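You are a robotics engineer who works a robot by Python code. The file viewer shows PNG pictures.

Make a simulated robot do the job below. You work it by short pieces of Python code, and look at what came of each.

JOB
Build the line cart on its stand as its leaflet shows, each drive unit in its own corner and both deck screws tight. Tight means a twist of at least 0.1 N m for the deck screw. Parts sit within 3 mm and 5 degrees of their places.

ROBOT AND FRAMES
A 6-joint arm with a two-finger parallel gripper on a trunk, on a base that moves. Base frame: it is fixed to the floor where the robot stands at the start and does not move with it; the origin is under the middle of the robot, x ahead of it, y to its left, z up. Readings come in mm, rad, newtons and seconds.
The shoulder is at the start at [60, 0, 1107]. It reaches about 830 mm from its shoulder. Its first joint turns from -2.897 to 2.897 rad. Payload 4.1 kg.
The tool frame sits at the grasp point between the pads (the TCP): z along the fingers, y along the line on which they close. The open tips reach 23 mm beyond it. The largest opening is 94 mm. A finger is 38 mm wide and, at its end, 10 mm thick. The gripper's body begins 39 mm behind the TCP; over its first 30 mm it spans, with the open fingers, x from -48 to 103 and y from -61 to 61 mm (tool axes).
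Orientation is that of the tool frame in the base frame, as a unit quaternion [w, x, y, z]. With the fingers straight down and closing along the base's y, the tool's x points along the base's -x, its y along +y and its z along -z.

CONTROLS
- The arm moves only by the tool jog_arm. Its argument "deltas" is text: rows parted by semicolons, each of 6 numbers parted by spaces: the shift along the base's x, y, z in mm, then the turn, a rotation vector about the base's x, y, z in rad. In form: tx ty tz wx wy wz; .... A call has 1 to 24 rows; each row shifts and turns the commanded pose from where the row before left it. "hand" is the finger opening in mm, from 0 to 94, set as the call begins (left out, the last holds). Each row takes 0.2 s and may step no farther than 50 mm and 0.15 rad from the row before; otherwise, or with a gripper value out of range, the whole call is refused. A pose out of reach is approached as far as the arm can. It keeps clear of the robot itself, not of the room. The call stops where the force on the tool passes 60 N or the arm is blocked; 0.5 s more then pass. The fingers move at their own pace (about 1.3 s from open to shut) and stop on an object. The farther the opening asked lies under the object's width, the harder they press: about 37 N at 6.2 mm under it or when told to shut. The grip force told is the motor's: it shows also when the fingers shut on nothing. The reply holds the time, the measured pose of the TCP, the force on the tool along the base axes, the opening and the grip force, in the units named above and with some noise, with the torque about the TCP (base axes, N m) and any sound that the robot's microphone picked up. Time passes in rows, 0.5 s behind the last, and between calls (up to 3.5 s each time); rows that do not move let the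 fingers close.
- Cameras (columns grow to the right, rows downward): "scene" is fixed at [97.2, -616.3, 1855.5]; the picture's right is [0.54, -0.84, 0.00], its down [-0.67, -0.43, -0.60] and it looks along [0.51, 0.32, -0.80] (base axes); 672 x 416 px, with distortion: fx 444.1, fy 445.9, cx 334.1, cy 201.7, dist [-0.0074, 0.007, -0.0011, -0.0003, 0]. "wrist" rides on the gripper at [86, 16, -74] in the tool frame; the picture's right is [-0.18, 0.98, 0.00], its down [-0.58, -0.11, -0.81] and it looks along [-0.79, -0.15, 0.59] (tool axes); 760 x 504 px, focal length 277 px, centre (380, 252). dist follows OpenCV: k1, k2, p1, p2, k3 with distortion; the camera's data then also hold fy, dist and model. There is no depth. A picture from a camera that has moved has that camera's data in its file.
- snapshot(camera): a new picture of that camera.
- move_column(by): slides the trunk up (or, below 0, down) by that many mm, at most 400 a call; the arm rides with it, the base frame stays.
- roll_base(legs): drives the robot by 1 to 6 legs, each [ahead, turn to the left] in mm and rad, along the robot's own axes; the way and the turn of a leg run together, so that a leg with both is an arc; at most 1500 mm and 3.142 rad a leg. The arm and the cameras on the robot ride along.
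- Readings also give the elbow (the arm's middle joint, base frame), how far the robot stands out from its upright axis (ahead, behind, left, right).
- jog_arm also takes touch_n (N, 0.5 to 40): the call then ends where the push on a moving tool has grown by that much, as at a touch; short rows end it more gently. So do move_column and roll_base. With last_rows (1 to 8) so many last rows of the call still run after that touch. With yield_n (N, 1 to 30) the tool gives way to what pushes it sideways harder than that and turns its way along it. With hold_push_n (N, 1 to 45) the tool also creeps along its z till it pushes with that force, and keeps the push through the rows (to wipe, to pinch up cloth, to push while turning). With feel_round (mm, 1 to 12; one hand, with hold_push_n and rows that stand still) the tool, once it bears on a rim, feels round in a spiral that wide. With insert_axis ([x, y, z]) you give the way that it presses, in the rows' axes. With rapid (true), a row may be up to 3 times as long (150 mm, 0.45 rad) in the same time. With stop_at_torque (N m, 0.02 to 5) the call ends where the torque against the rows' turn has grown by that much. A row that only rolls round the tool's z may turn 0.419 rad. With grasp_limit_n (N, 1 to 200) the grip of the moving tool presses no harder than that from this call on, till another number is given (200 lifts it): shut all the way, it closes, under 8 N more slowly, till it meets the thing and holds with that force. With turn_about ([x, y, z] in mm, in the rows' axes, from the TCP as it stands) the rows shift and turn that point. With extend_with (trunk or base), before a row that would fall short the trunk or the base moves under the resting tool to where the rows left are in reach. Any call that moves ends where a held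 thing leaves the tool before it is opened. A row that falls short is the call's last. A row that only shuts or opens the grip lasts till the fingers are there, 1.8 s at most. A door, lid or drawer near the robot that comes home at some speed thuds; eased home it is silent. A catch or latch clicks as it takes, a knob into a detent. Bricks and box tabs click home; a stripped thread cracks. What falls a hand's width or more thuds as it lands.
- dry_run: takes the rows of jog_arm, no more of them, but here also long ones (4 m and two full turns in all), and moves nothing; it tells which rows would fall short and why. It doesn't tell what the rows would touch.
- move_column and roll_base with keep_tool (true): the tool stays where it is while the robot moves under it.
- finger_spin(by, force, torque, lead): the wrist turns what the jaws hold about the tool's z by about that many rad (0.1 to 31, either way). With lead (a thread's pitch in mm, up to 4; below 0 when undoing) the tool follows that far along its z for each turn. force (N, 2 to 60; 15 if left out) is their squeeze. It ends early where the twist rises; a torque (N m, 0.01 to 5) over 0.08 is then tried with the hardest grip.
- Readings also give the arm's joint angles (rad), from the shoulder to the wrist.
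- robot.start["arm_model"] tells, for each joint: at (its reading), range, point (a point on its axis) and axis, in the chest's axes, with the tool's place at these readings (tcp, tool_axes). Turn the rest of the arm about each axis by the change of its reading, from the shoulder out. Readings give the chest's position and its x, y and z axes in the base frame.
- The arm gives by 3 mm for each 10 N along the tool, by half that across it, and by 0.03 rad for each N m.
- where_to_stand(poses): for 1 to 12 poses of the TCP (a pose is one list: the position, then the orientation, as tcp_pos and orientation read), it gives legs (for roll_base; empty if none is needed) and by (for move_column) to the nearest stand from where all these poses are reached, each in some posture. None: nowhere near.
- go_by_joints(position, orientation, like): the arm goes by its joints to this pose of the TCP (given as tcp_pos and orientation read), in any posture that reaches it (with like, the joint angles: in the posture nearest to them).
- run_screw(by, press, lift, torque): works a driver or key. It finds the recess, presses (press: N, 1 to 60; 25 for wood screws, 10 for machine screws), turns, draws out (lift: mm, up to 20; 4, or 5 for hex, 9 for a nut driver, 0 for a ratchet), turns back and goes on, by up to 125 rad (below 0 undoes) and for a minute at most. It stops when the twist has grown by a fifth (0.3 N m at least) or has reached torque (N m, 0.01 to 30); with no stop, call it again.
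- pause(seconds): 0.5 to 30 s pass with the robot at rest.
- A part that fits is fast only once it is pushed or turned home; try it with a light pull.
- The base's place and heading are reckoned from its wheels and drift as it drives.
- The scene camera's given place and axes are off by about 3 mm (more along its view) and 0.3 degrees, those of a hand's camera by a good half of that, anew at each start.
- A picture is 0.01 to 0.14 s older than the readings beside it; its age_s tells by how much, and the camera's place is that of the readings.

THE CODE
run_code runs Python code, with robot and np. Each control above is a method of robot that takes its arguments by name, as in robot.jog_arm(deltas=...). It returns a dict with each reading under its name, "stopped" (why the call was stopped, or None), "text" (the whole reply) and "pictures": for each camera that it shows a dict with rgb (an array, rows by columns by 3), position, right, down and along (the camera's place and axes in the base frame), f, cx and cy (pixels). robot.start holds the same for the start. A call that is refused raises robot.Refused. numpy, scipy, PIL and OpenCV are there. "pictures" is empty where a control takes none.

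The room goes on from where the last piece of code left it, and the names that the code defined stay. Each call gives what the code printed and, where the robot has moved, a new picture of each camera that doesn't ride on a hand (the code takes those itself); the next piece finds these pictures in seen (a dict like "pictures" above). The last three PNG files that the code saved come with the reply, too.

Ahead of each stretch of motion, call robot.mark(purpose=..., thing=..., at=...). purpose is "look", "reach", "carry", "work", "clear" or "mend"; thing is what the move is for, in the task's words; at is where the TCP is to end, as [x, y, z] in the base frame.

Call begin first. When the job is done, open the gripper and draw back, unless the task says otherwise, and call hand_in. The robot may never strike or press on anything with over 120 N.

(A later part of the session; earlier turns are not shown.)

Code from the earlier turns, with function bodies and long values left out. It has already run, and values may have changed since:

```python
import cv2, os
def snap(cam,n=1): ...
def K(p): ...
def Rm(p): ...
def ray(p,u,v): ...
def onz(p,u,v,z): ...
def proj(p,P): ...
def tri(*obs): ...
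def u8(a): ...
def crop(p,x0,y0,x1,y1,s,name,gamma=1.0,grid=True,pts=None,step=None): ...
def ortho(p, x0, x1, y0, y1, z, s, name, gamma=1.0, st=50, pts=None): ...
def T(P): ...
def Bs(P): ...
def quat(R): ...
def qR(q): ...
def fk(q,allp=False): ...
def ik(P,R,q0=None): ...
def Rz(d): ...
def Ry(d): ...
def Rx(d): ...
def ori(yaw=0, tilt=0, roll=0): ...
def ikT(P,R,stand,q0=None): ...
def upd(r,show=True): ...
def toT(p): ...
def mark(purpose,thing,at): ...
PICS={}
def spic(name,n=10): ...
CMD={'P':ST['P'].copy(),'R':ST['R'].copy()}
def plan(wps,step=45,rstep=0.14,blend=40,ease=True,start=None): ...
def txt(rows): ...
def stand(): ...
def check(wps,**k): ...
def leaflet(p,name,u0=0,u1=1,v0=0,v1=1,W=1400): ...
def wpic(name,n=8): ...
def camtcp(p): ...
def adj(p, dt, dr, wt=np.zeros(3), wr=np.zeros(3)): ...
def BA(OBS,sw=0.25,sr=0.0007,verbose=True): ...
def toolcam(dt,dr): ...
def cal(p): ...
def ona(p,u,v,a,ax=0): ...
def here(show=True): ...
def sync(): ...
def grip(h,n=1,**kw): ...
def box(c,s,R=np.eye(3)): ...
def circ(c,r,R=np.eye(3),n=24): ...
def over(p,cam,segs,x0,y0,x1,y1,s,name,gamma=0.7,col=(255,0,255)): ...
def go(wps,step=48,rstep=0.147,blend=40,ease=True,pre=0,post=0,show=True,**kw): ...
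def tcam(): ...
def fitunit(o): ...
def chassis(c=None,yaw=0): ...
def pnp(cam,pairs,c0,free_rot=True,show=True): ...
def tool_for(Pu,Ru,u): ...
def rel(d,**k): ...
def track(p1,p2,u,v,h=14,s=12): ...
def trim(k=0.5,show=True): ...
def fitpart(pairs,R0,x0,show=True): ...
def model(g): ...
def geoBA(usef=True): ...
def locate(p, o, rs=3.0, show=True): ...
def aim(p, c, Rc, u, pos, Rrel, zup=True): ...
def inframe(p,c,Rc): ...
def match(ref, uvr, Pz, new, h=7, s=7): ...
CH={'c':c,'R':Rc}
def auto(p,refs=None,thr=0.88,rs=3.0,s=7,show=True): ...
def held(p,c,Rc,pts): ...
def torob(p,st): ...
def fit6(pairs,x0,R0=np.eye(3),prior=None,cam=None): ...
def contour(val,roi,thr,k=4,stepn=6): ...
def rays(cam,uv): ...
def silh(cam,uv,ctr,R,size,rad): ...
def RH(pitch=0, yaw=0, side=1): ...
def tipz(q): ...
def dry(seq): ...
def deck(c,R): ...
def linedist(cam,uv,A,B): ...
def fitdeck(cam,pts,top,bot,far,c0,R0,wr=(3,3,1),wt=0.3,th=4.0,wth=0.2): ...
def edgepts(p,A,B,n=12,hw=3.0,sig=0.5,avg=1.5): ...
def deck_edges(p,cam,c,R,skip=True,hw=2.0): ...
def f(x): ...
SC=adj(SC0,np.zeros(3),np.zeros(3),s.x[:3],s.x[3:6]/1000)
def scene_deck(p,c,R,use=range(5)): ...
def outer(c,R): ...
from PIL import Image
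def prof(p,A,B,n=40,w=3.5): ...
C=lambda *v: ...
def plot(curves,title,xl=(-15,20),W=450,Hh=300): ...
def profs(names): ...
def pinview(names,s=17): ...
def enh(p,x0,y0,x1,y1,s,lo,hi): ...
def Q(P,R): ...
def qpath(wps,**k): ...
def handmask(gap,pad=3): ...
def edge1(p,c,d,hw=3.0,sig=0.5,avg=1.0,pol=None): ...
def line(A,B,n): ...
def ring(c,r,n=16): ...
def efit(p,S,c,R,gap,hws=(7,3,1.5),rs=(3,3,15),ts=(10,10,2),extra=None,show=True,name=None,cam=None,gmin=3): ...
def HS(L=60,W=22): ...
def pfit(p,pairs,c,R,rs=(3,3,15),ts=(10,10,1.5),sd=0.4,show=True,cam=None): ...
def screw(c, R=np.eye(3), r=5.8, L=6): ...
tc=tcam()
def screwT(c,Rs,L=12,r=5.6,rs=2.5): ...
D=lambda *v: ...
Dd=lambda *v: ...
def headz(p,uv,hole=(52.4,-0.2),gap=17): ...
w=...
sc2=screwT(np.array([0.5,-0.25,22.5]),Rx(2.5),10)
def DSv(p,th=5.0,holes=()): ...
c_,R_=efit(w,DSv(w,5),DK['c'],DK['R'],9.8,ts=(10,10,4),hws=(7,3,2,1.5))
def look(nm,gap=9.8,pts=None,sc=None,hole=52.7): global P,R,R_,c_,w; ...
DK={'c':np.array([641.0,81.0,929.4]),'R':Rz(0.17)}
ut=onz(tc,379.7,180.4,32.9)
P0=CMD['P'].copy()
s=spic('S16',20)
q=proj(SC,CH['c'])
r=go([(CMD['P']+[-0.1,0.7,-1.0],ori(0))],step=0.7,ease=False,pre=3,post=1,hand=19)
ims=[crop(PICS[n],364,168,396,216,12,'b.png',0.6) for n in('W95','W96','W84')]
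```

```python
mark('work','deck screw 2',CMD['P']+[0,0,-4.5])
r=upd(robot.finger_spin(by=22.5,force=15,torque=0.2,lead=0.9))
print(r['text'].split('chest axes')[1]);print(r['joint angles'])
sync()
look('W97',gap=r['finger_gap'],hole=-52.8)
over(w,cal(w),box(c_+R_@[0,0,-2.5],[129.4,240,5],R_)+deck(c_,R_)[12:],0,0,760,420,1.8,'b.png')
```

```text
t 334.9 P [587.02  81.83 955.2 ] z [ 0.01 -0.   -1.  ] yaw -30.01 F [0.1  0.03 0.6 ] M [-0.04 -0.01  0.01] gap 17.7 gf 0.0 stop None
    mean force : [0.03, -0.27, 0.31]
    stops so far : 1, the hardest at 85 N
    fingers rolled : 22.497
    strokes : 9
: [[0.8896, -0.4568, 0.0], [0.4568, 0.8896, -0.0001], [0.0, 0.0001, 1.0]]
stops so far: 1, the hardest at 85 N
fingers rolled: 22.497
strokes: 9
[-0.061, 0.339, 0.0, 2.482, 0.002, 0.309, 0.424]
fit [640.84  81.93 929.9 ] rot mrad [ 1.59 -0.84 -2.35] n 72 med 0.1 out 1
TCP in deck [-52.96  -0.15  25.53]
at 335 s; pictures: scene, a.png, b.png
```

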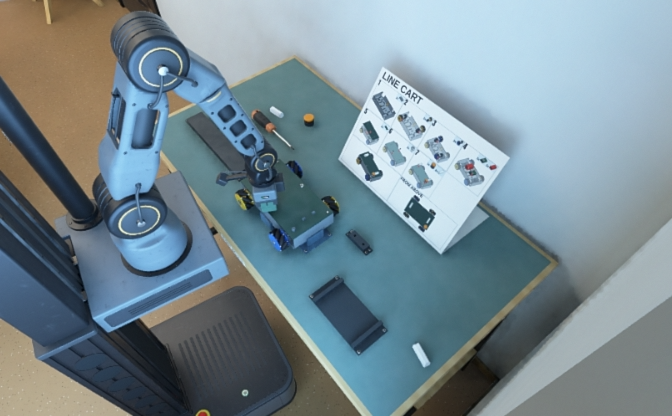

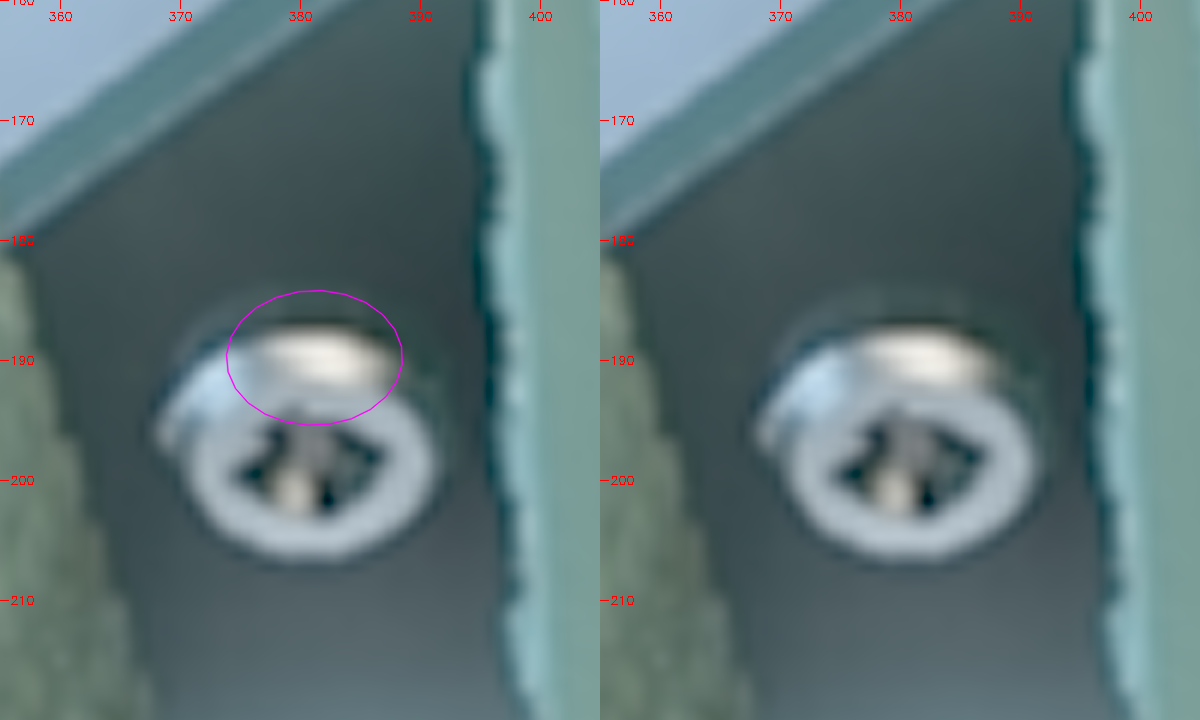

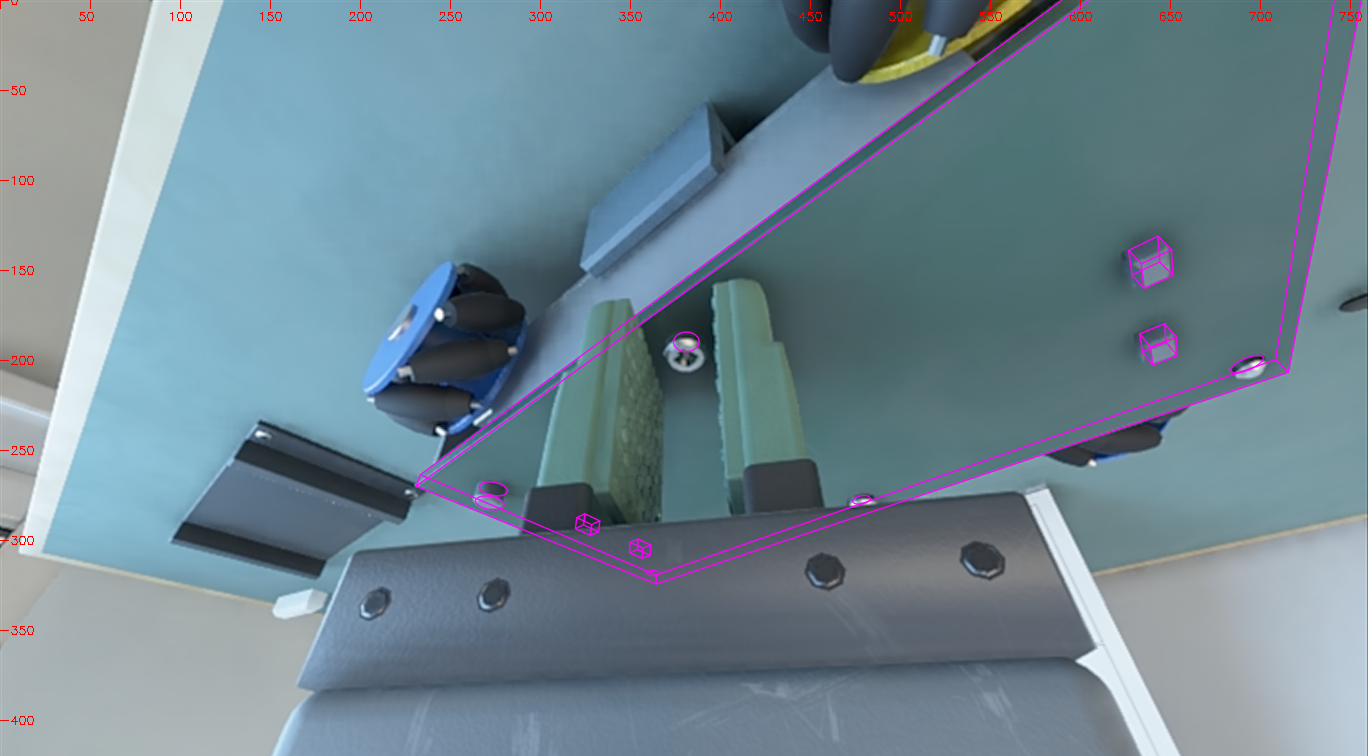

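```python
mark('work','deck screw 2',CMD['P']+[0,0,-1.3])
r=upd(robot.finger_spin(by=24,force=15,torque=0.2,lead=0.55))
print(r['text'].split('chest axes')[1]);print(r['joint angles'])
sync()
look('W98',gap=r['finger_gap'],hole=-52.8)
over(w,cal(w),box(c_+R_@[0,0,-2.5],[129.4,240,5],R_)+deck(c_,R_)[12:],0,0,760,420,1.8,'b.png')
```

```text
t 369.4 P [587.18  81.99 951.1 ] z [ 0.01 -0.   -1.  ] yaw -49.93 F [ 1.49 -0.04  0.6 ] M [-0.02 -0.02  0.03] gap 16.9 gf 0.1 stop the twist at the wrist rose to the torque asked for
    mean force : [-0.1, -0.08, 0.52]
    stops so far : 1, the hardest at 85 N
    fingers rolled : 9.791
    strokes : 7
: [[0.8896, -0.4567, 0.0], [0.4567, 0.8896, -0.0001], [0.0, 0.0001, 1.0]]
stops so far: 1, the hardest at 85 N
fingers rolled: 9.791
strokes: 7
stopped: the twist at the wrist rose to the torque asked for
[-0.063, 0.347, 0.0, 2.482, -0.01, 0.3, 0.785]
fit [642.28  80.74 931.  ] rot mrad [ 2.09 -0.08  0.27] n 32 med 0.05 out 1
TCP in deck [-52.7    1.63  23.01]
at 369 s; pictures: scene, a.png, b.png
```

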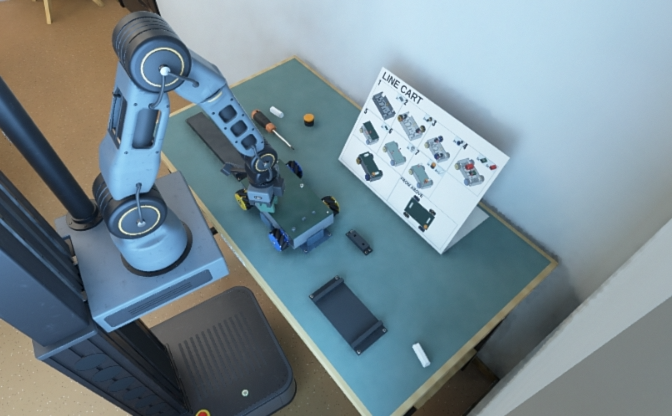

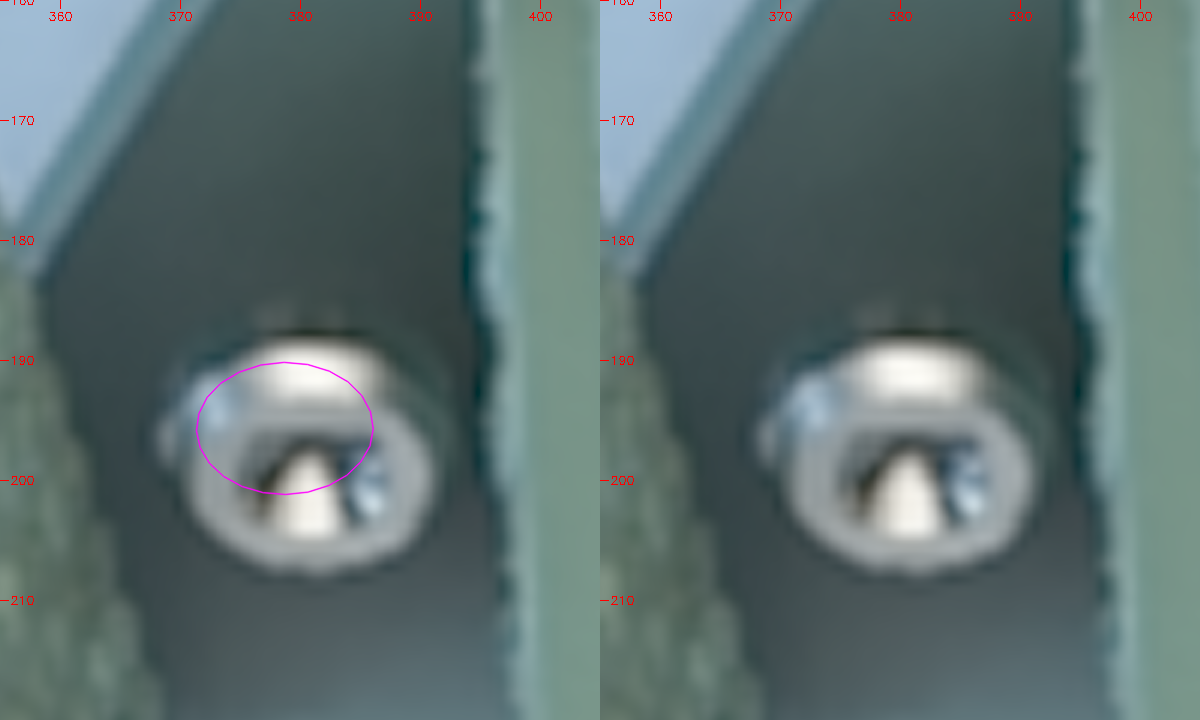

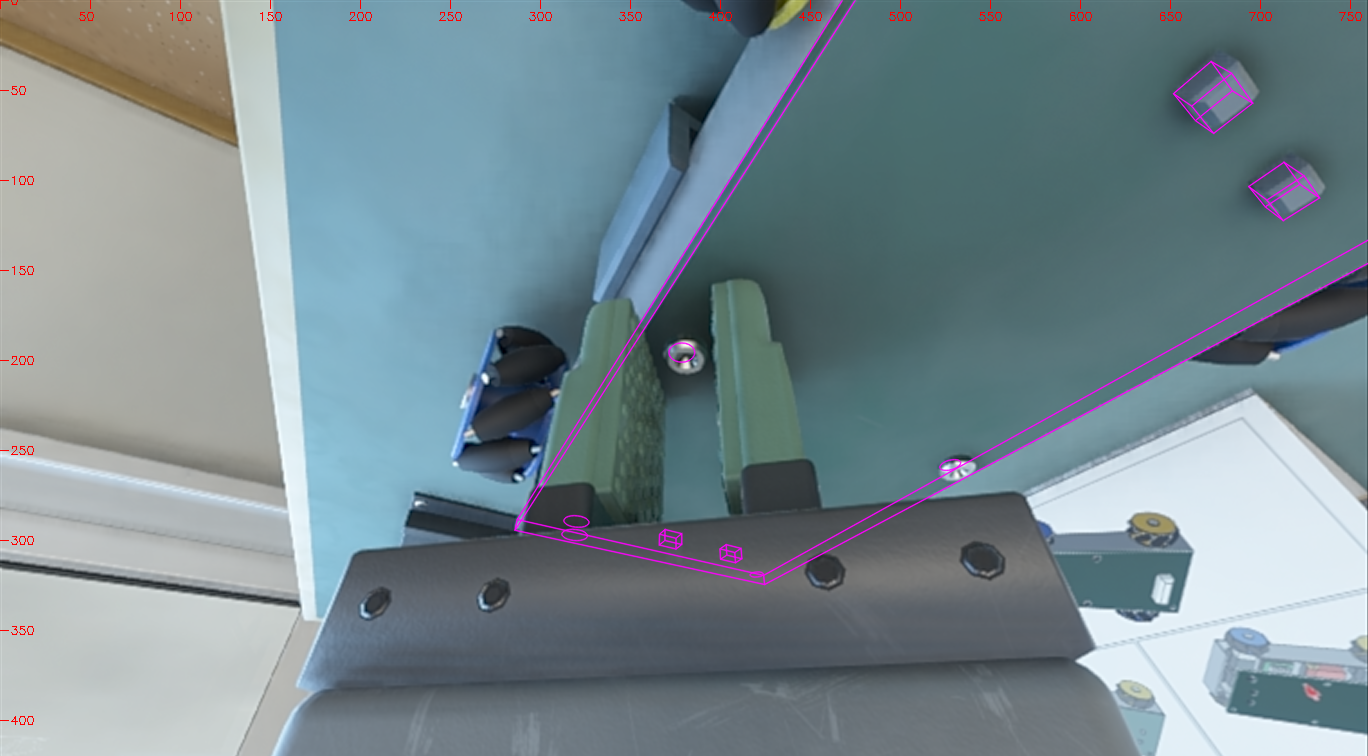

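```python
mark('work','deck screw 2',CMD['P']+[0,0,1])
r=go([(CMD['P']+[0,0,1.0],None)],ease=False,post=1)
print(r['joint angles'])
r=grip(0,3,grasp_limit_n=200)
w=wpic('W99',16)
r=go([(CMD['P'],Rz(-28)@CMD['R'])],rstep=0.04,ease=False,stop_at_torque=0.16)
print(r['text'].split('chest axes')[1]);print(r['joint angles'])
w=wpic('W100',16)
ims=[crop(PICS[n],356,160,396,216,11,'b.png',0.6) for n in('W98','W99','W100')]
Image.fromarray(np.hstack(ims)).save('b.png')
```

```text
t 369.9 P [588.04  83.53 954.1 ] z [ 0.01 -0.   -1.  ] yaw -49.93 F [-0.29 -0.41 -0.3 ] M [ 0.07 -0.01  0.03] gap 16.9 gf 0.0 stop None
    joints allow a turn about the tool's z of : [2.269, -3.84]
    stops so far : 1, the hardest at 85 N
[-0.063, 0.344, 0.0, 2.482, -0.01, 0.304, 0.785]
t 371.1 P [587.82  83.57 954.  ] z [ 0.01 -0.   -1.  ] yaw -49.83 F [-0.42 -1.29 -0.8 ] M [-0.03  0.03  0.02] gap 9.1 gf 37.0 stop None
    mean force : [-0.23, 0.08, 0.21]
    joints allow a turn about the tool's z of : [2.269, -3.84]
    stops so far : 1, the hardest at 85 N
t 374.4 P [588.1   83.98 954.  ] z [ 0.01 -0.01 -1.  ] yaw -77.85 F [0.55 2.18 1.3 ] M [ 0.01  0.   -0.06] gap 8.6 gf 36.9 stop None
    joints allow a turn about the tool's z of : [1.745, -4.189]
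    stops so far : 1, the hardest at 85 N
: [[0.8897, -0.4566, 0.0], [0.4566, 0.8897, -0.0002], [0.0001, 0.0001, 1.0]]
stops so far: 1, the hardest at 85 N
[-0.068, 0.346, 0.0, 2.48, -0.033, 0.307, 1.3]
at 374 s; pictures: scene, b.png
```

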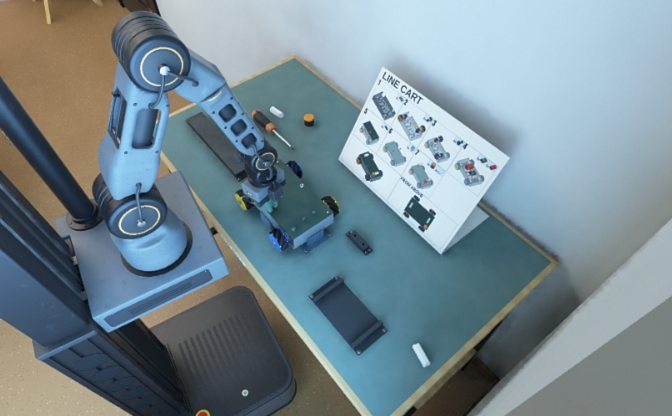

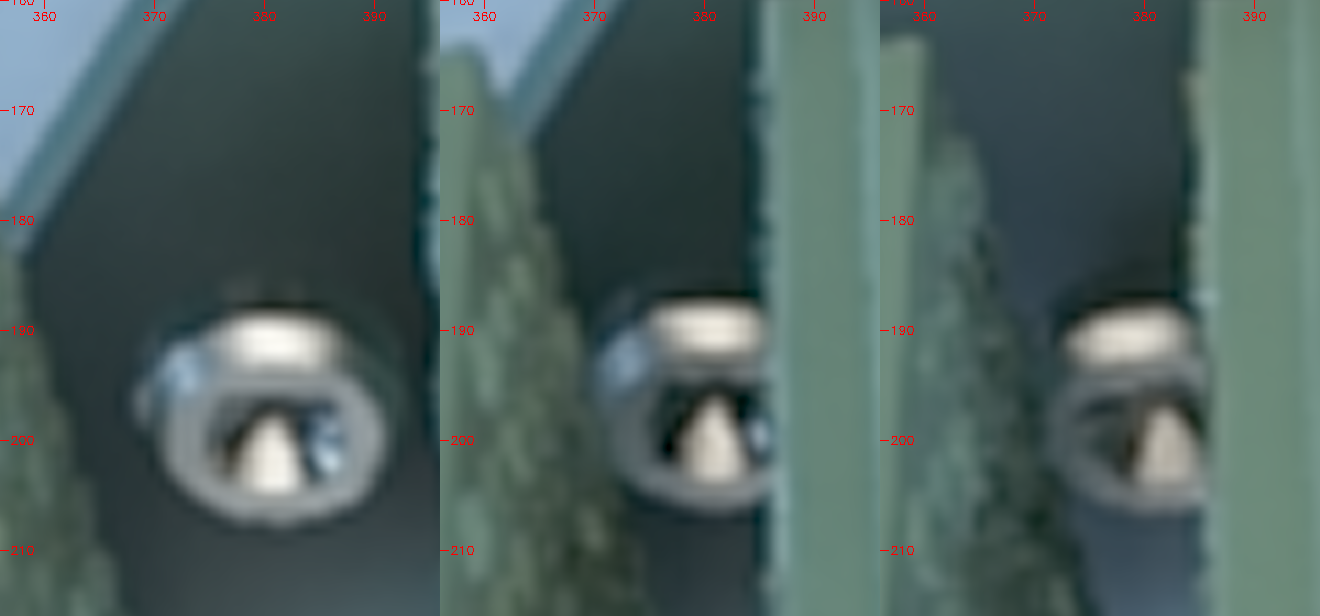

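```python
def headview(nm,uv,s=30,g=0.6):
    p=PICS[nm];cm=cal(p);P_,R_2=camtcp(p);X=P_+R_2@onz(tc,*uv,19.3)
    return ortho(cm|{'rgb':p['rgb']},X[0]-7,X[0]+7,X[1]-7,X[1]+7,X[2],s,None,g,st=500)[:14*s-2,:14*s-2]
PICS['W100']=wpic('W100',40)
ims=[headview('W98',(380.6,200.3)),headview('W99',(380.9,199)),headview('W100',(381.2,199.3))]
Image.fromarray(np.hstack(ims)).save('b.png')
```

```text
at 374 s; pictures: b.png
```

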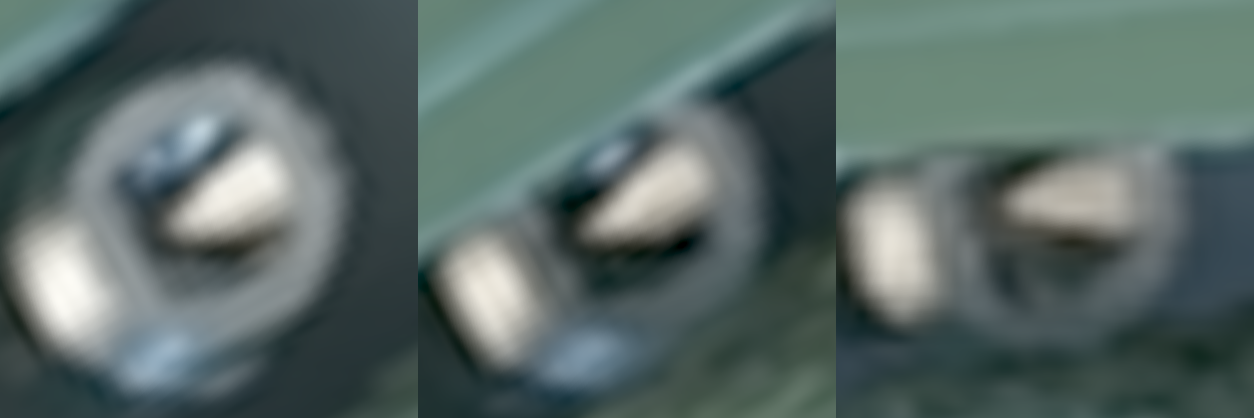

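```python
mark('work','deck screw 2',CMD['P'])
r=grip(18,1)
w=wpic('W101',40)
ims=[crop(PICS[n],364,180,396,214,14,'a.png',0.8) for n in('W97','W98','W101')]
Image.fromarray(np.hstack(ims)).save('a.png')
ims=[headview('W97',(380.6,199.2)),headview('W98',(380.6,200.3)),headview('W101',(381,199.3))]
Image.fromarray(np.hstack(ims)).save('b.png')
print(r['joint angles'])
```

```text
t 375.1 P [586.48  81.23 952.9 ] z [ 0.01 -0.01 -1.  ] yaw -77.85 F [-0.07 -0.76  0.3 ] M [ 0.03  0.02 -0.01] gap 17.7 gf 0.0 stop None
    mean force : [0.46, 0.54, 0.07]
    joints allow a turn about the tool's z of : [1.745, -4.189]
    stops so far : 1, the hardest at 85 N
[-0.066, 0.344, 0.0, 2.48, -0.035, 0.307, 1.3]
at 375 s; pictures: scene, a.png, b.png
```

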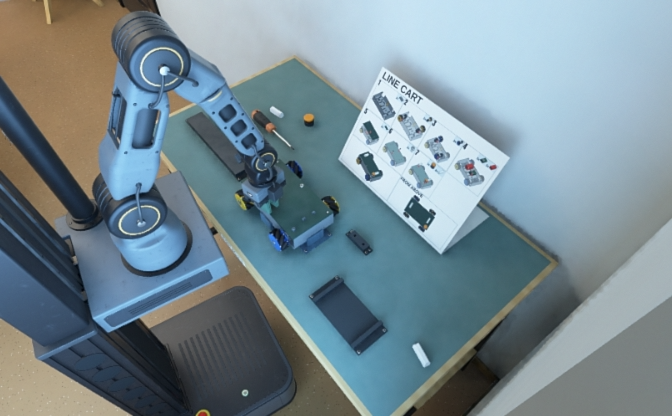

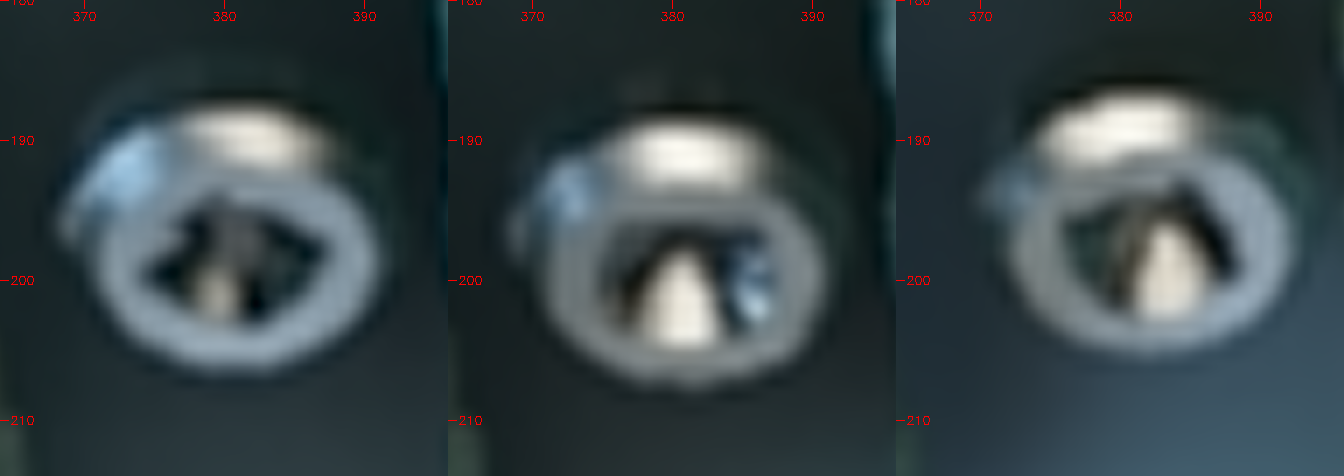

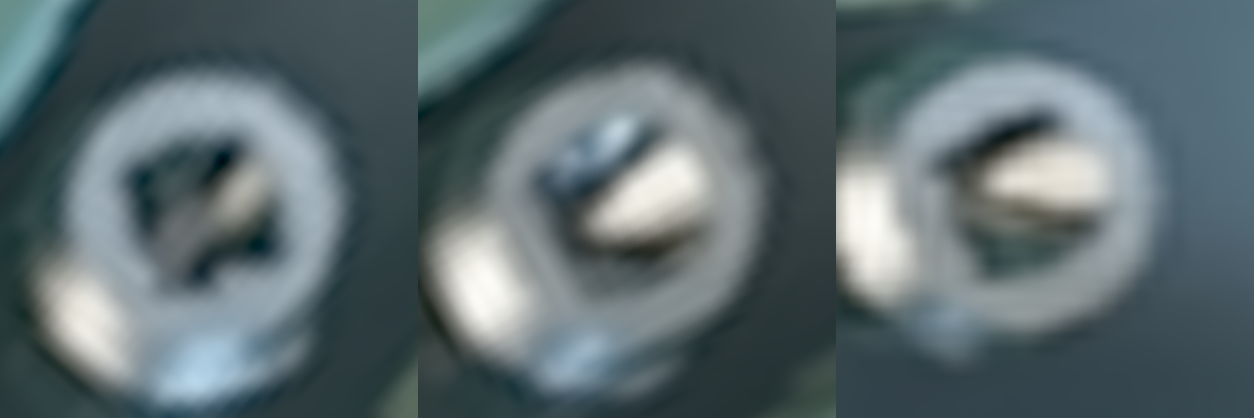

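```python
X=onz(tc,382.2,198.0,19.9);print(X)
d=CMD['R']@np.array([X[0]*0.7,(X[1]+0.15)*0.8,0])+[0,0,-0.6]
mark('work','deck screw 2',CMD['P']+d)
r=go([(CMD['P']+d,None)],ease=False,post=2)
print(r['joint angles'])
r=grip(0,3)
w=wpic('W102',16);print(r['joint angles'])
r=go([(CMD['P'],Rz(-45)@CMD['R'])],rstep=0.09,ease=False,stop_at_torque=0.13)
print(r['joint angles'])
w=wpic('W103',16)
ims=[crop(PICS[n],356,160,396,216,11,'b.png',0.6) for n in('W101','W102','W103')]
Image.fromarray(np.hstack(ims)).save('b.png')
```

```text
[ 0.33  0.53 19.9 ]
t 375.8 P [587.08  82.27 954.  ] z [ 0.01 -0.01 -1.  ] yaw -77.85 F [0.1  0.35 1.4 ] M [ 0.02 -0.02  0.  ] gap 17.7 gf 0.1 stop None
    mean force : [0.07, 0.23, 0.39]
    joints allow a turn about the tool's z of : [1.745, -4.189]
    stops so far : 1, the hardest at 85 N
[-0.07, 0.346, 0.0, 2.478, -0.035, 0.307, 1.304]
t 377.2 P [586.64  82.97 952.5 ] z [ 0.01 -0.01 -1.  ] yaw -77.85 F [-0.19  0.57  0.6 ] M [0.08 0.02 0.  ] gap 8.8 gf 37.3 stop None
    mean force : [-0.09, 0.02, 0.31]
    joints allow a turn about the tool's z of : [1.745, -4.189]
    stops so far : 1, the hardest at 85 N
[-0.07, 0.349, 0.0, 2.478, -0.037, 0.307, 1.307]
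t 378.4 P [586.8  82.5 952.7] z [ 0.   -0.01 -1.  ] yaw -88.68 F [-0.15  0.79  0.2 ] M [ 0.06  0.01 -0.05] gap 8.9 gf 36.6 stop stopped in row 4: the torque grew by the amount asked; the commanded pose is now the measured one
    joints allow a turn about the tool's z of : [1.571, -4.538]
    stops so far : 1, the hardest at 85 N
    stopped in row 4 : the torque grew by the amount asked; the commanded pose is now the measured one
[-0.068, 0.351, 0.0, 2.473, -0.033, 0.316, 1.491]
at 378 s; pictures: scene, b.png
```

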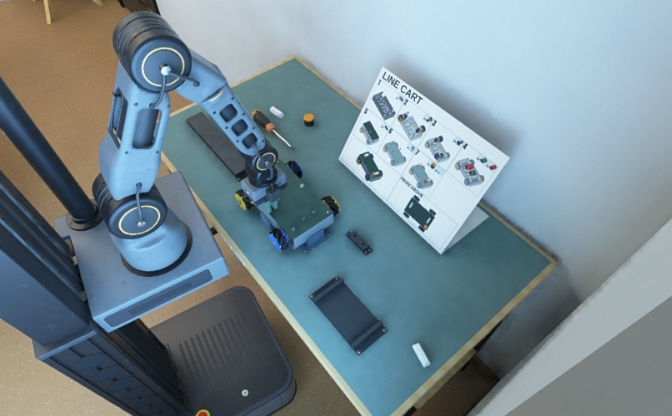

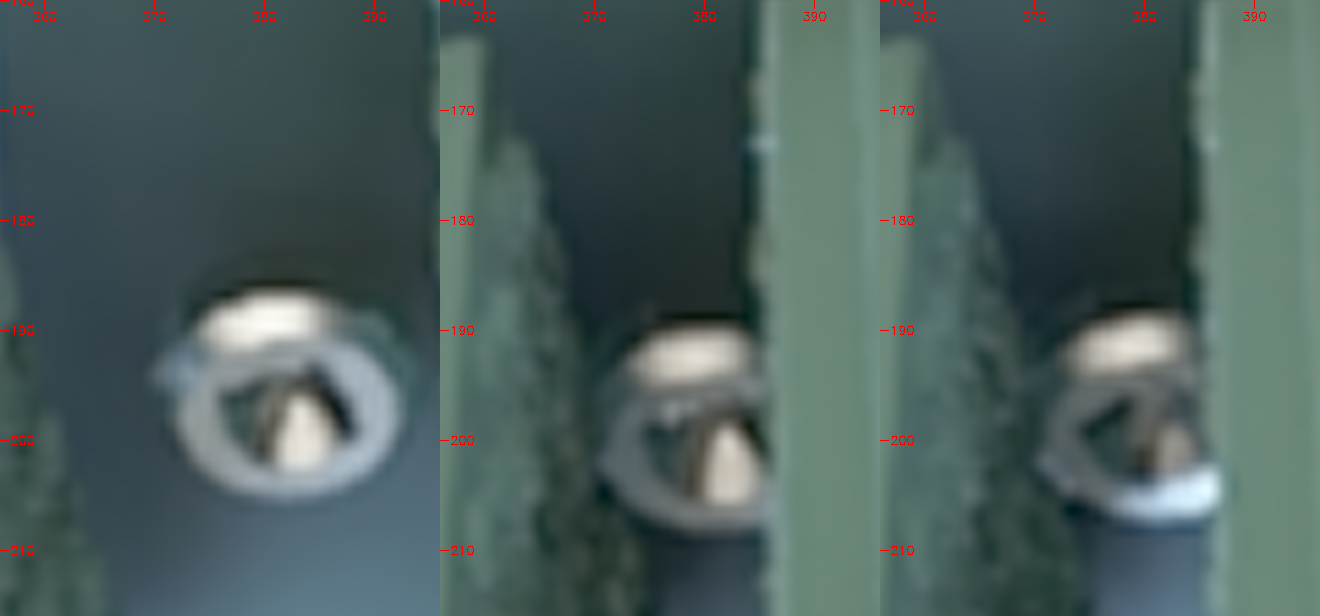

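```python
for nm,uv,h,holes in(('W85',(380.6,199.7),52.7,()),('W86',(380.9,199.5),52.7,()),('W87',(381,200.5),52.7,(-52.8,)),('W96',(380.5,199.4),-52.8,()),('W97',(380.6,199.2),-52.8,()),('W98',(380.6,200.3),-52.8,()),('W101',(382.2,198),-52.8,()),('W102',(381,201.3),-52.8,()),('W103',(380.8,200.2),-52.8,())):
    p=PICS[nm];cc,RR=efit(p,DSv(p,5,holes),DK['c'],DK['R'],18,ts=(10,3,4),hws=(6,3,2,1.5),show=False);cm=inframe(p,cc,RR)
    zs=np.arange(0,14,0.05);X=np.array([onz(cm,*uv,z) for z in zs]);k=np.argmin(np.linalg.norm(X[:,:2]-[h,-0.2],axis=1))
    P_,Rt=camtcp(p);print(nm,len(efit.last[0]),np.median(np.abs(efit.last[2])).round(2),'head top',X[k],'tips',RR.T@(P_+Rt@[0,0,23]-cc),'tilt',(RR.T@Rt[:,2]*1000).round(),'cc',cc)
p=PICS['W103'];over(p,cal(p),[],0,0,760,420,1.8,'b.png')
q=proj(cal(p),D(52.7,0,2)).round();i1=crop(p,q[0]-25,q[1]-18,q[0]+25,q[1]+18,13,'a.png',0.8)
p=PICS['W98'];q=proj(cal(p),D(52.7,0,2)).round();i2=crop(p,q[0]-25,q[1]-18,q[0]+25,q[1]+18,13,'a.png',0.8)
Image.fromarray(np.hstack([i1,i2])).save('a.png')
```

```text
W85 53 0.21 head top [52.68 -0.36  7.95] tips [53.22 -0.19  3.7 ] tilt [    6.    -2. -1000.] cc [641.65  80.53 929.29]
W86 77 0.14 head top [52.49  0.11  3.45] tips [52.95  0.22  0.3 ] tilt [    5.    -4. -1000.] cc [641.33  80.19 929.84]
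W87 48 0.25 head top [52.78 -0.21  3.5 ] tips [52.93  0.1  -0.41] tilt [    5.    -5. -1000.] cc [641.04  82.28 930.27]
W96 76 0.11 head top [-52.85  -0.5    9.55] tips [-52.54  -0.23   5.73] tilt [    4.     2. -1000.] cc [641.36  81.3  929.57]
W97 72 0.1 head top [-52.93  -0.33   6.  ] tips [-52.69  -0.15   2.53] tilt [   12.    -0. -1000.] cc [640.84  81.93 929.91]
W98 31 0.07 head top [-52.1    0.24   3.05] tips [-52.36   1.26   0.01] tilt [   15.    -6. -1000.] cc [642.28  80.99 931.  ]
W101 28 0.26 head top [-52.71  -0.2    2.1 ] tips [-53.22   1.25   1.01] tilt [    9.   -12. -1000.] cc [641.82  81.   930.23]
W102 28 0.25 head top [-52.71  -0.2    2.75] tips [-52.67   1.86   0.14] tilt [    6.   -13. -1000.] cc [640.84  81.   929.9 ]
W103 35 0.18 head top [-53.11  -0.14   3.55] tips [-52.81   0.55   0.28] tilt [    2.   -11. -1000.] cc [641.35  81.   930.3 ]
at 378 s; pictures: b.png, a.png
```

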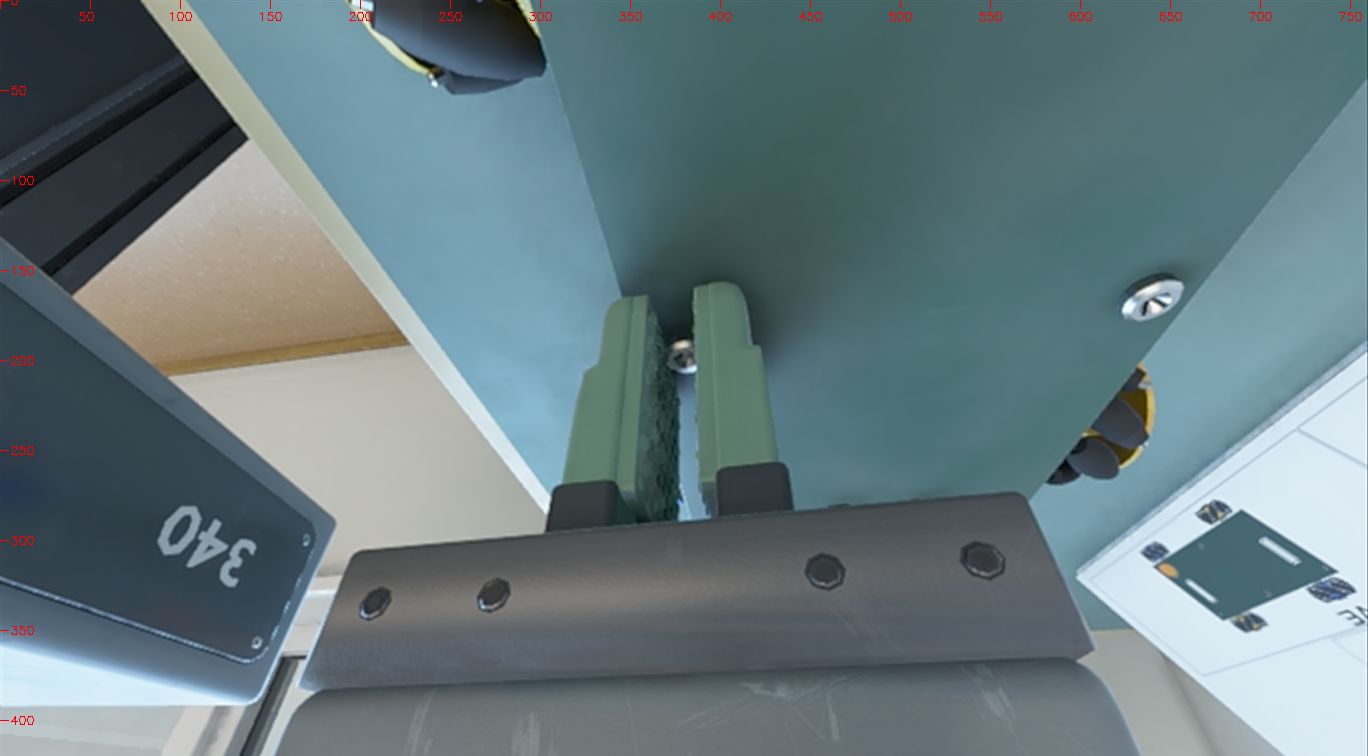

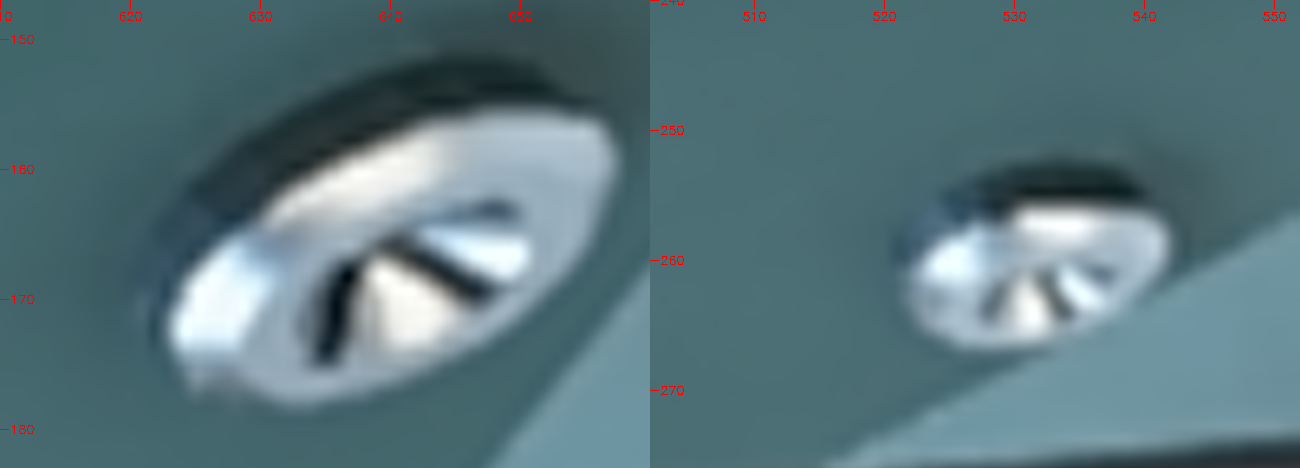

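```python
def hv(nm,X,s=24,g=0.7):
    p=PICS[nm];cm=cal(p);return ortho(cm|{'rgb':p['rgb']},X[0]-7,X[0]+7,X[1]-7,X[1]+7,X[2],s,None,g,st=500)[:14*s-2,:14*s-2]
Xf=onz(cal(PICS['W103']),641.5,168.5,933.8)
top=[headview('W84',(380.2,202.2),24),headview('W85',(380.6,199.7),24),headview('W86',(380.9,199.5),24),hv('W103',Xf)]
bot=[headview('W96',(380.5,199.4),24),headview('W97',(380.6,199.2),24),headview('W98',(380.6,200.3),24),headview('W101',(382.2,198),24)]
Image.fromarray(np.vstack([np.hstack(top),np.hstack(bot)])).save('a.png')
```

```text
at 378 s; pictures: a.png
```

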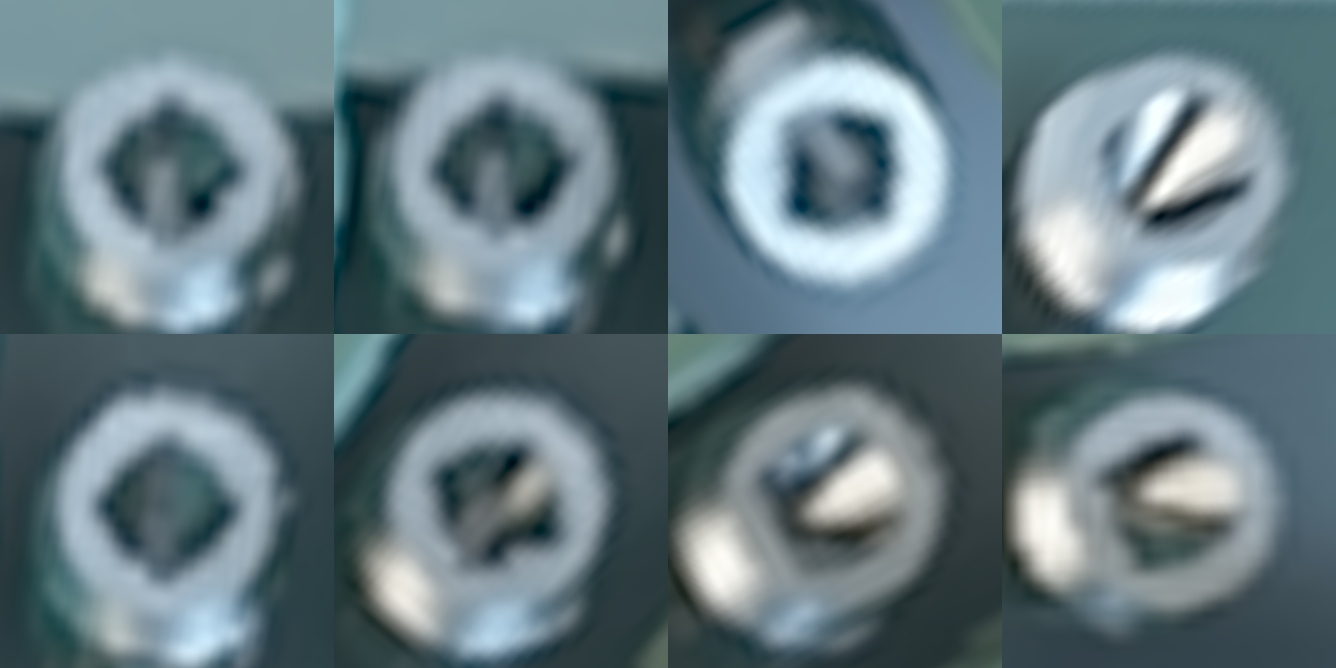

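```python
rows=[]
for nm,X in(('bar1',[843,425,868]),('beacon',[898,322,878]),('bar2',[636,-429,868])):
    X=np.array(X,float);cand=[]
    for k,p in PICS.items():
        if not k.startswith('W'): continue
        cm=cal(p);d=(X-cm['position'])@cm['along']
        if d>20:
            q=proj(cm,X)
            if 25<q[0]<735 and 15<q[1]<490 and not handmask(20,15)[int(q[1]),int(q[0])]: cand.append((round(d),k,q.round()))
    cand.sort(key=lambda t:t[0]);print(nm,[(a,b,tuple(c)) for a,b,c in cand[:14]])
    sel=[];
    for c in cand:
        if all(np.linalg.norm(PICS[c[1]]['position']-PICS[s_[1]]['position'])>45 for s_ in sel): sel.append(c)
    ims=[]
    for d,k,q in (sel*3)[:3]:
        o=crop(PICS[k],q[0]-55,q[1]-40,q[0]+55,q[1]+40,4,'a.png',1.1);cv2.putText(o,k,(380,310),0,0.6,(255,0,0),1);ims.append(o)
    rows.append(np.hstack(ims))
Image.fromarray(np.vstack(rows)).save('a.png')
o=crop(PICS['W73'],520,215,660,295,9,'b.png',1.1,grid=False);Image.fromarray(o[::-1,::-1]).save('b.png')
o=crop(PICS['W80'],170,260,280,330,10,'c.png',1.1,grid=False);Image.fromarray(o[::-1,::-1]).save('c.png')
```

```text
bar1 [(251, 'W31', (np.float64(698.0), np.float64(282.0))), (268, 'W59', (np.float64(732.0), np.float64(289.0))), (278, 'W58', (np.float64(719.0), np.float64(277.0))), (279, 'W30', (np.float64(668.0), np.float64(245.0))), (281, 'W32', (np.float64(664.0), np.float64(238.0))), (290, 'W29', (np.float64(656.0), np.float64(234.0))), (296, 'W24', (np.float64(657.0), np.float64(305.0))), (297, 'W60', (np.float64(698.0), np.float64(244.0))), (299, 'W56', (np.float64(702.0), np.float64(234.0))), (305, 'W57', (np.float64(690.0), np.float64(239.0))), (317, 'W23', (np.float64(641.0), np.float64(278.0))), (318, 'W22', (np.float64(637.0), np.float64(278.0))), (320, 'W96', (np.float64(713.0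), np.float64(278.0))), (323, 'W25', (np.float64(635.0), np.float64(267.0)))]
beacon [(266, 'W82', (np.float64(673.0), np.float64(300.0))), (267, 'W81', (np.float64(671.0), np.float64(301.0))), (272, 'W80', (np.float64(666.0), np.float64(292.0))), (285, 'W83', (np.float64(647.0), np.float64(272.0))), (288, 'W84', (np.float64(644.0), np.float64(271.0))), (288, 'W85', (np.float64(643.0), np.float64(274.0))), (291, 'W17', (np.float64(720.0), np.float64(305.0))), (296, 'W8', (np.float64(715.0), np.float64(280.0))), (311, 'W50', (np.float64(654.0), np.float64(314.0))), (311, 'W51', (np.float64(653.0), np.float64(314.0))), (315, 'W7', (np.float64(696.0), np.float64(252.0))), (316, 'W3', (np.float64(134.0), np.float64(241.0))), (316, 'W3b', (np.float64(134.0), np.float64(241.0))), (317, 'W49', (np.float64(650.0), np.float64(305.0)))]
bar2 [(100, 'W54', (np.float64(64.0), np.float64(100.0))), (100, 'W55', (np.float64(64.0), np.float64(100.0))), (124, 'W53', (np.float64(128.0), np.float64(30.0))), (321, 'W61', (np.float64(251.0), np.float64(206.0))), (344, 'W42', (np.float64(59.0), np.float64(160.0))), (413, 'W86', (np.float64(656.0), np.float64(320.0))), (414, 'W1', (np.float64(122.0), np.float64(118.0))), (414, 'W72', (np.float64(177.0), np.float64(280.0))), (414, 'W73', (np.float64(180.0), np.float64(281.0)))]
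at 378 s; pictures: a.png, b.png, c.png
```

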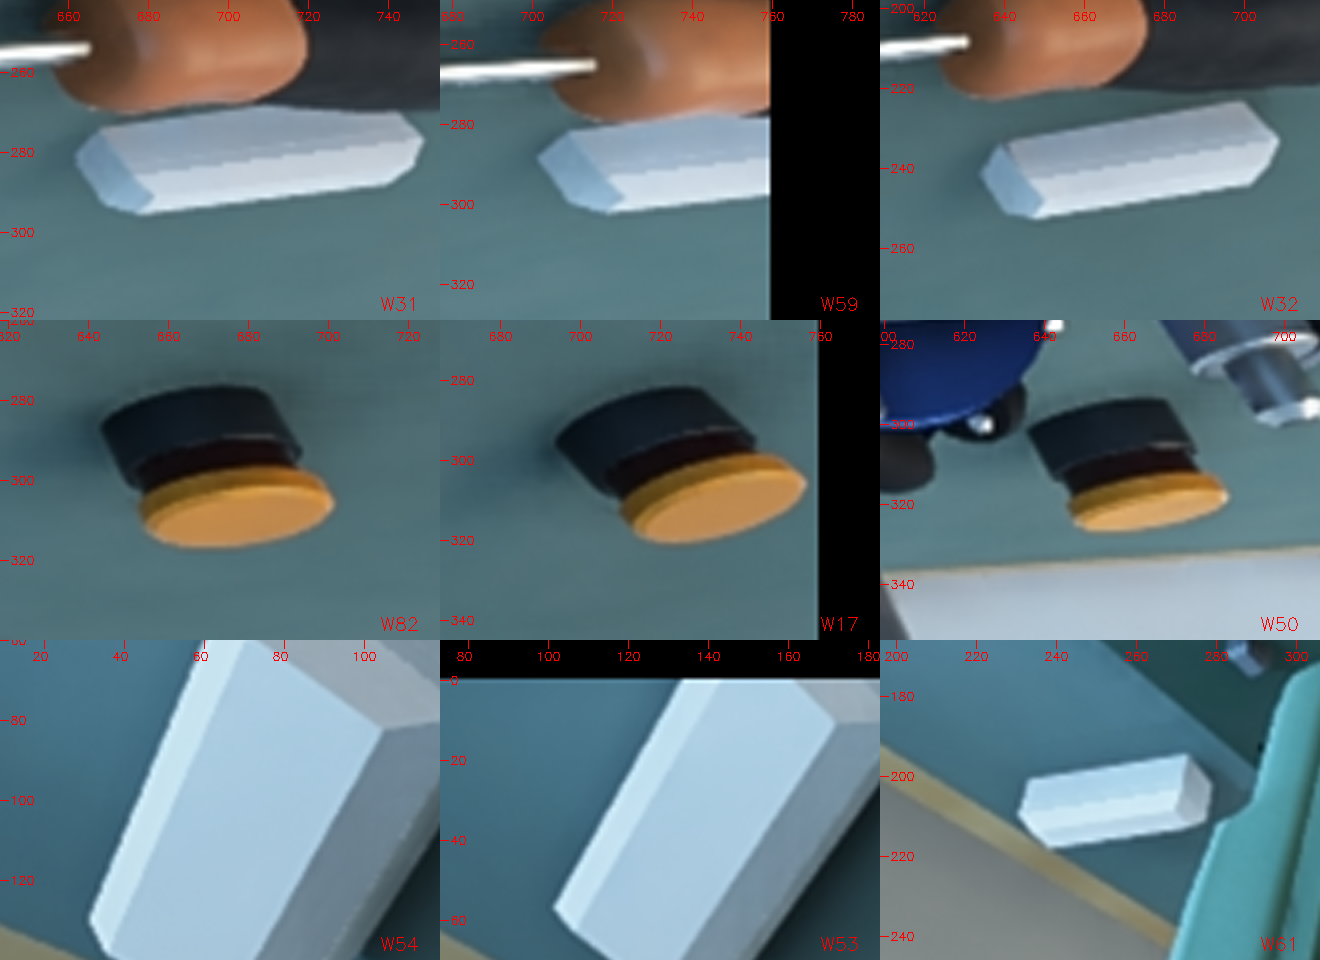

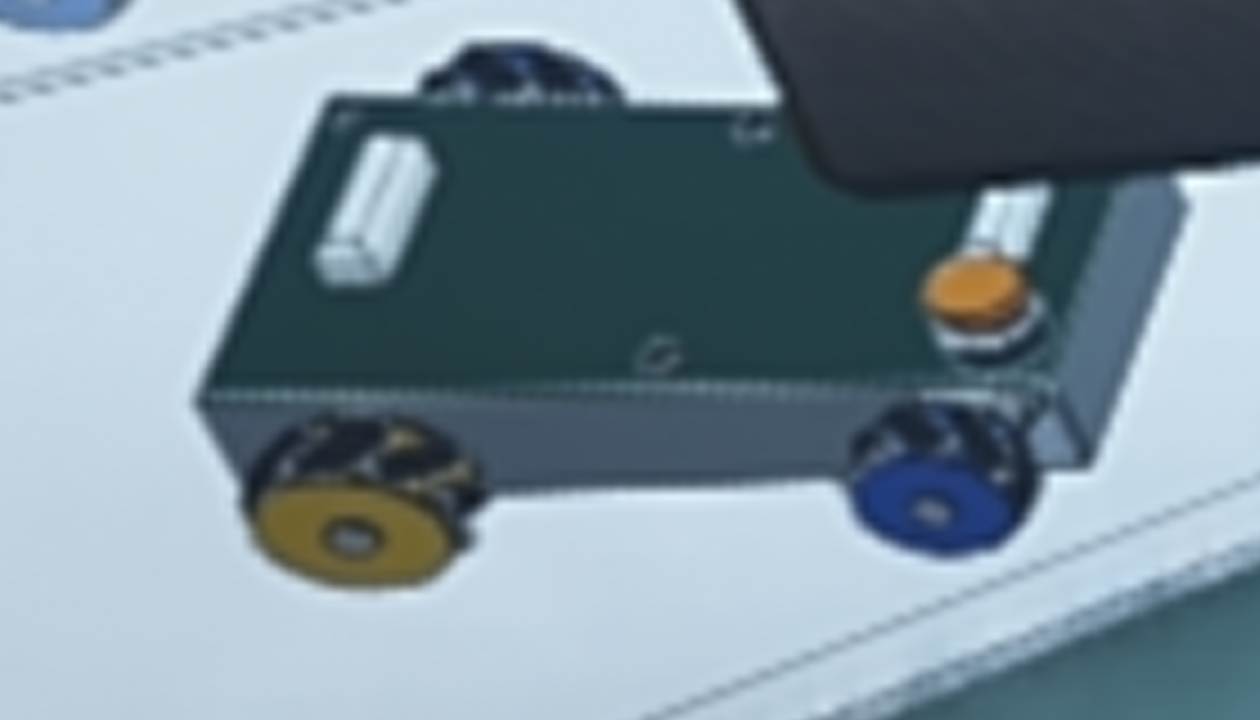

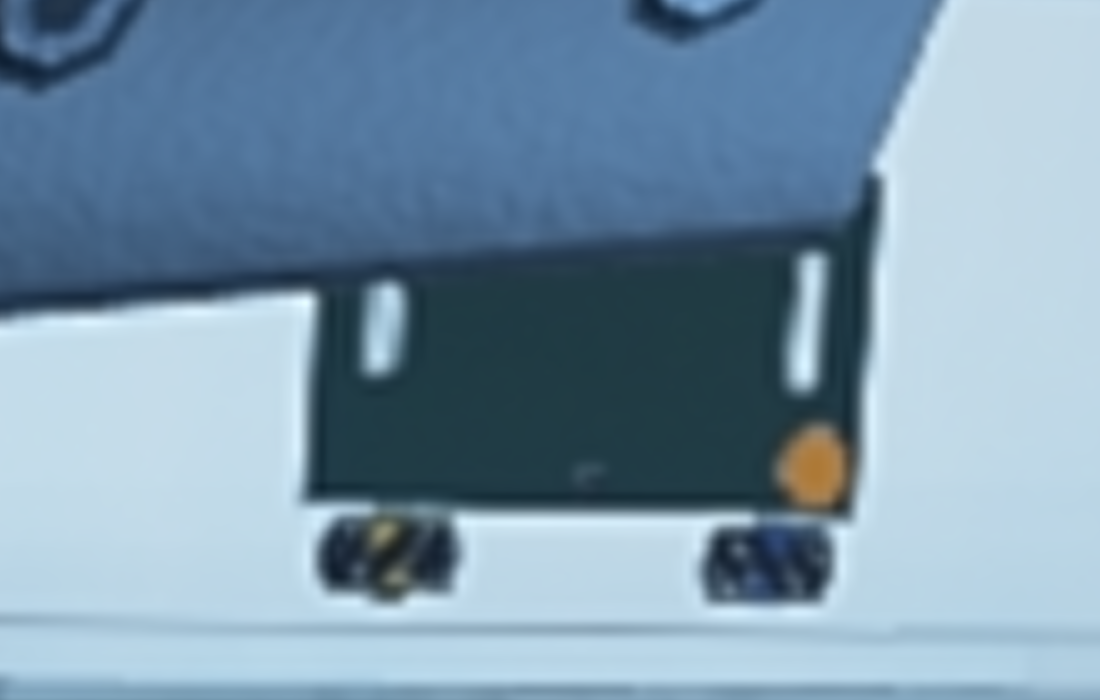

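```python
ims=[crop(PICS['W54'],10,30,170,190,4,'a.png',1.6),crop(PICS['W32'],625,210,715,300,640/90,'a.png',1.6)[:640,:640]]
Image.fromarray(np.hstack(ims)).save('a.png')
ims=[crop(PICS['W87'],660,205,710,255,9,'b.png',1.8,grid=False)[::-1,::-1],crop(PICS['W98'],625,300,675,350,9,'b.png',1.8,grid=False)[::-1,::-1],crop(PICS['W73'],595,245,645,295,9,'b.png',1.8,grid=False)[::-1,::-1]]
im2=[crop(PICS['W72'],525,245,575,295,9,'b.png',1.8,grid=False)[::-1,::-1],crop(PICS['W103'],685,280,735,330,9,'b.png',1.8,grid=False)[::-1,::-1],crop(PICS['W103'],638,305,688,355,9,'b.png',1.8,grid=False)[::-1,::-1]]
Image.fromarray(np.vstack([np.hstack(ims),np.hstack(im2)])).save('b.png')
o=crop(PICS['W87'],630,345,760,425,10,'c.png',1.8,grid=False);Image.fromarray(o[::-1,::-1]).save('c.png')
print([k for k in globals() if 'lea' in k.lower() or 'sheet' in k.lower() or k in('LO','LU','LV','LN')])
```

```text
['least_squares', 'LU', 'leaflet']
at 378 s; pictures: a.png, b.png, c.png
```

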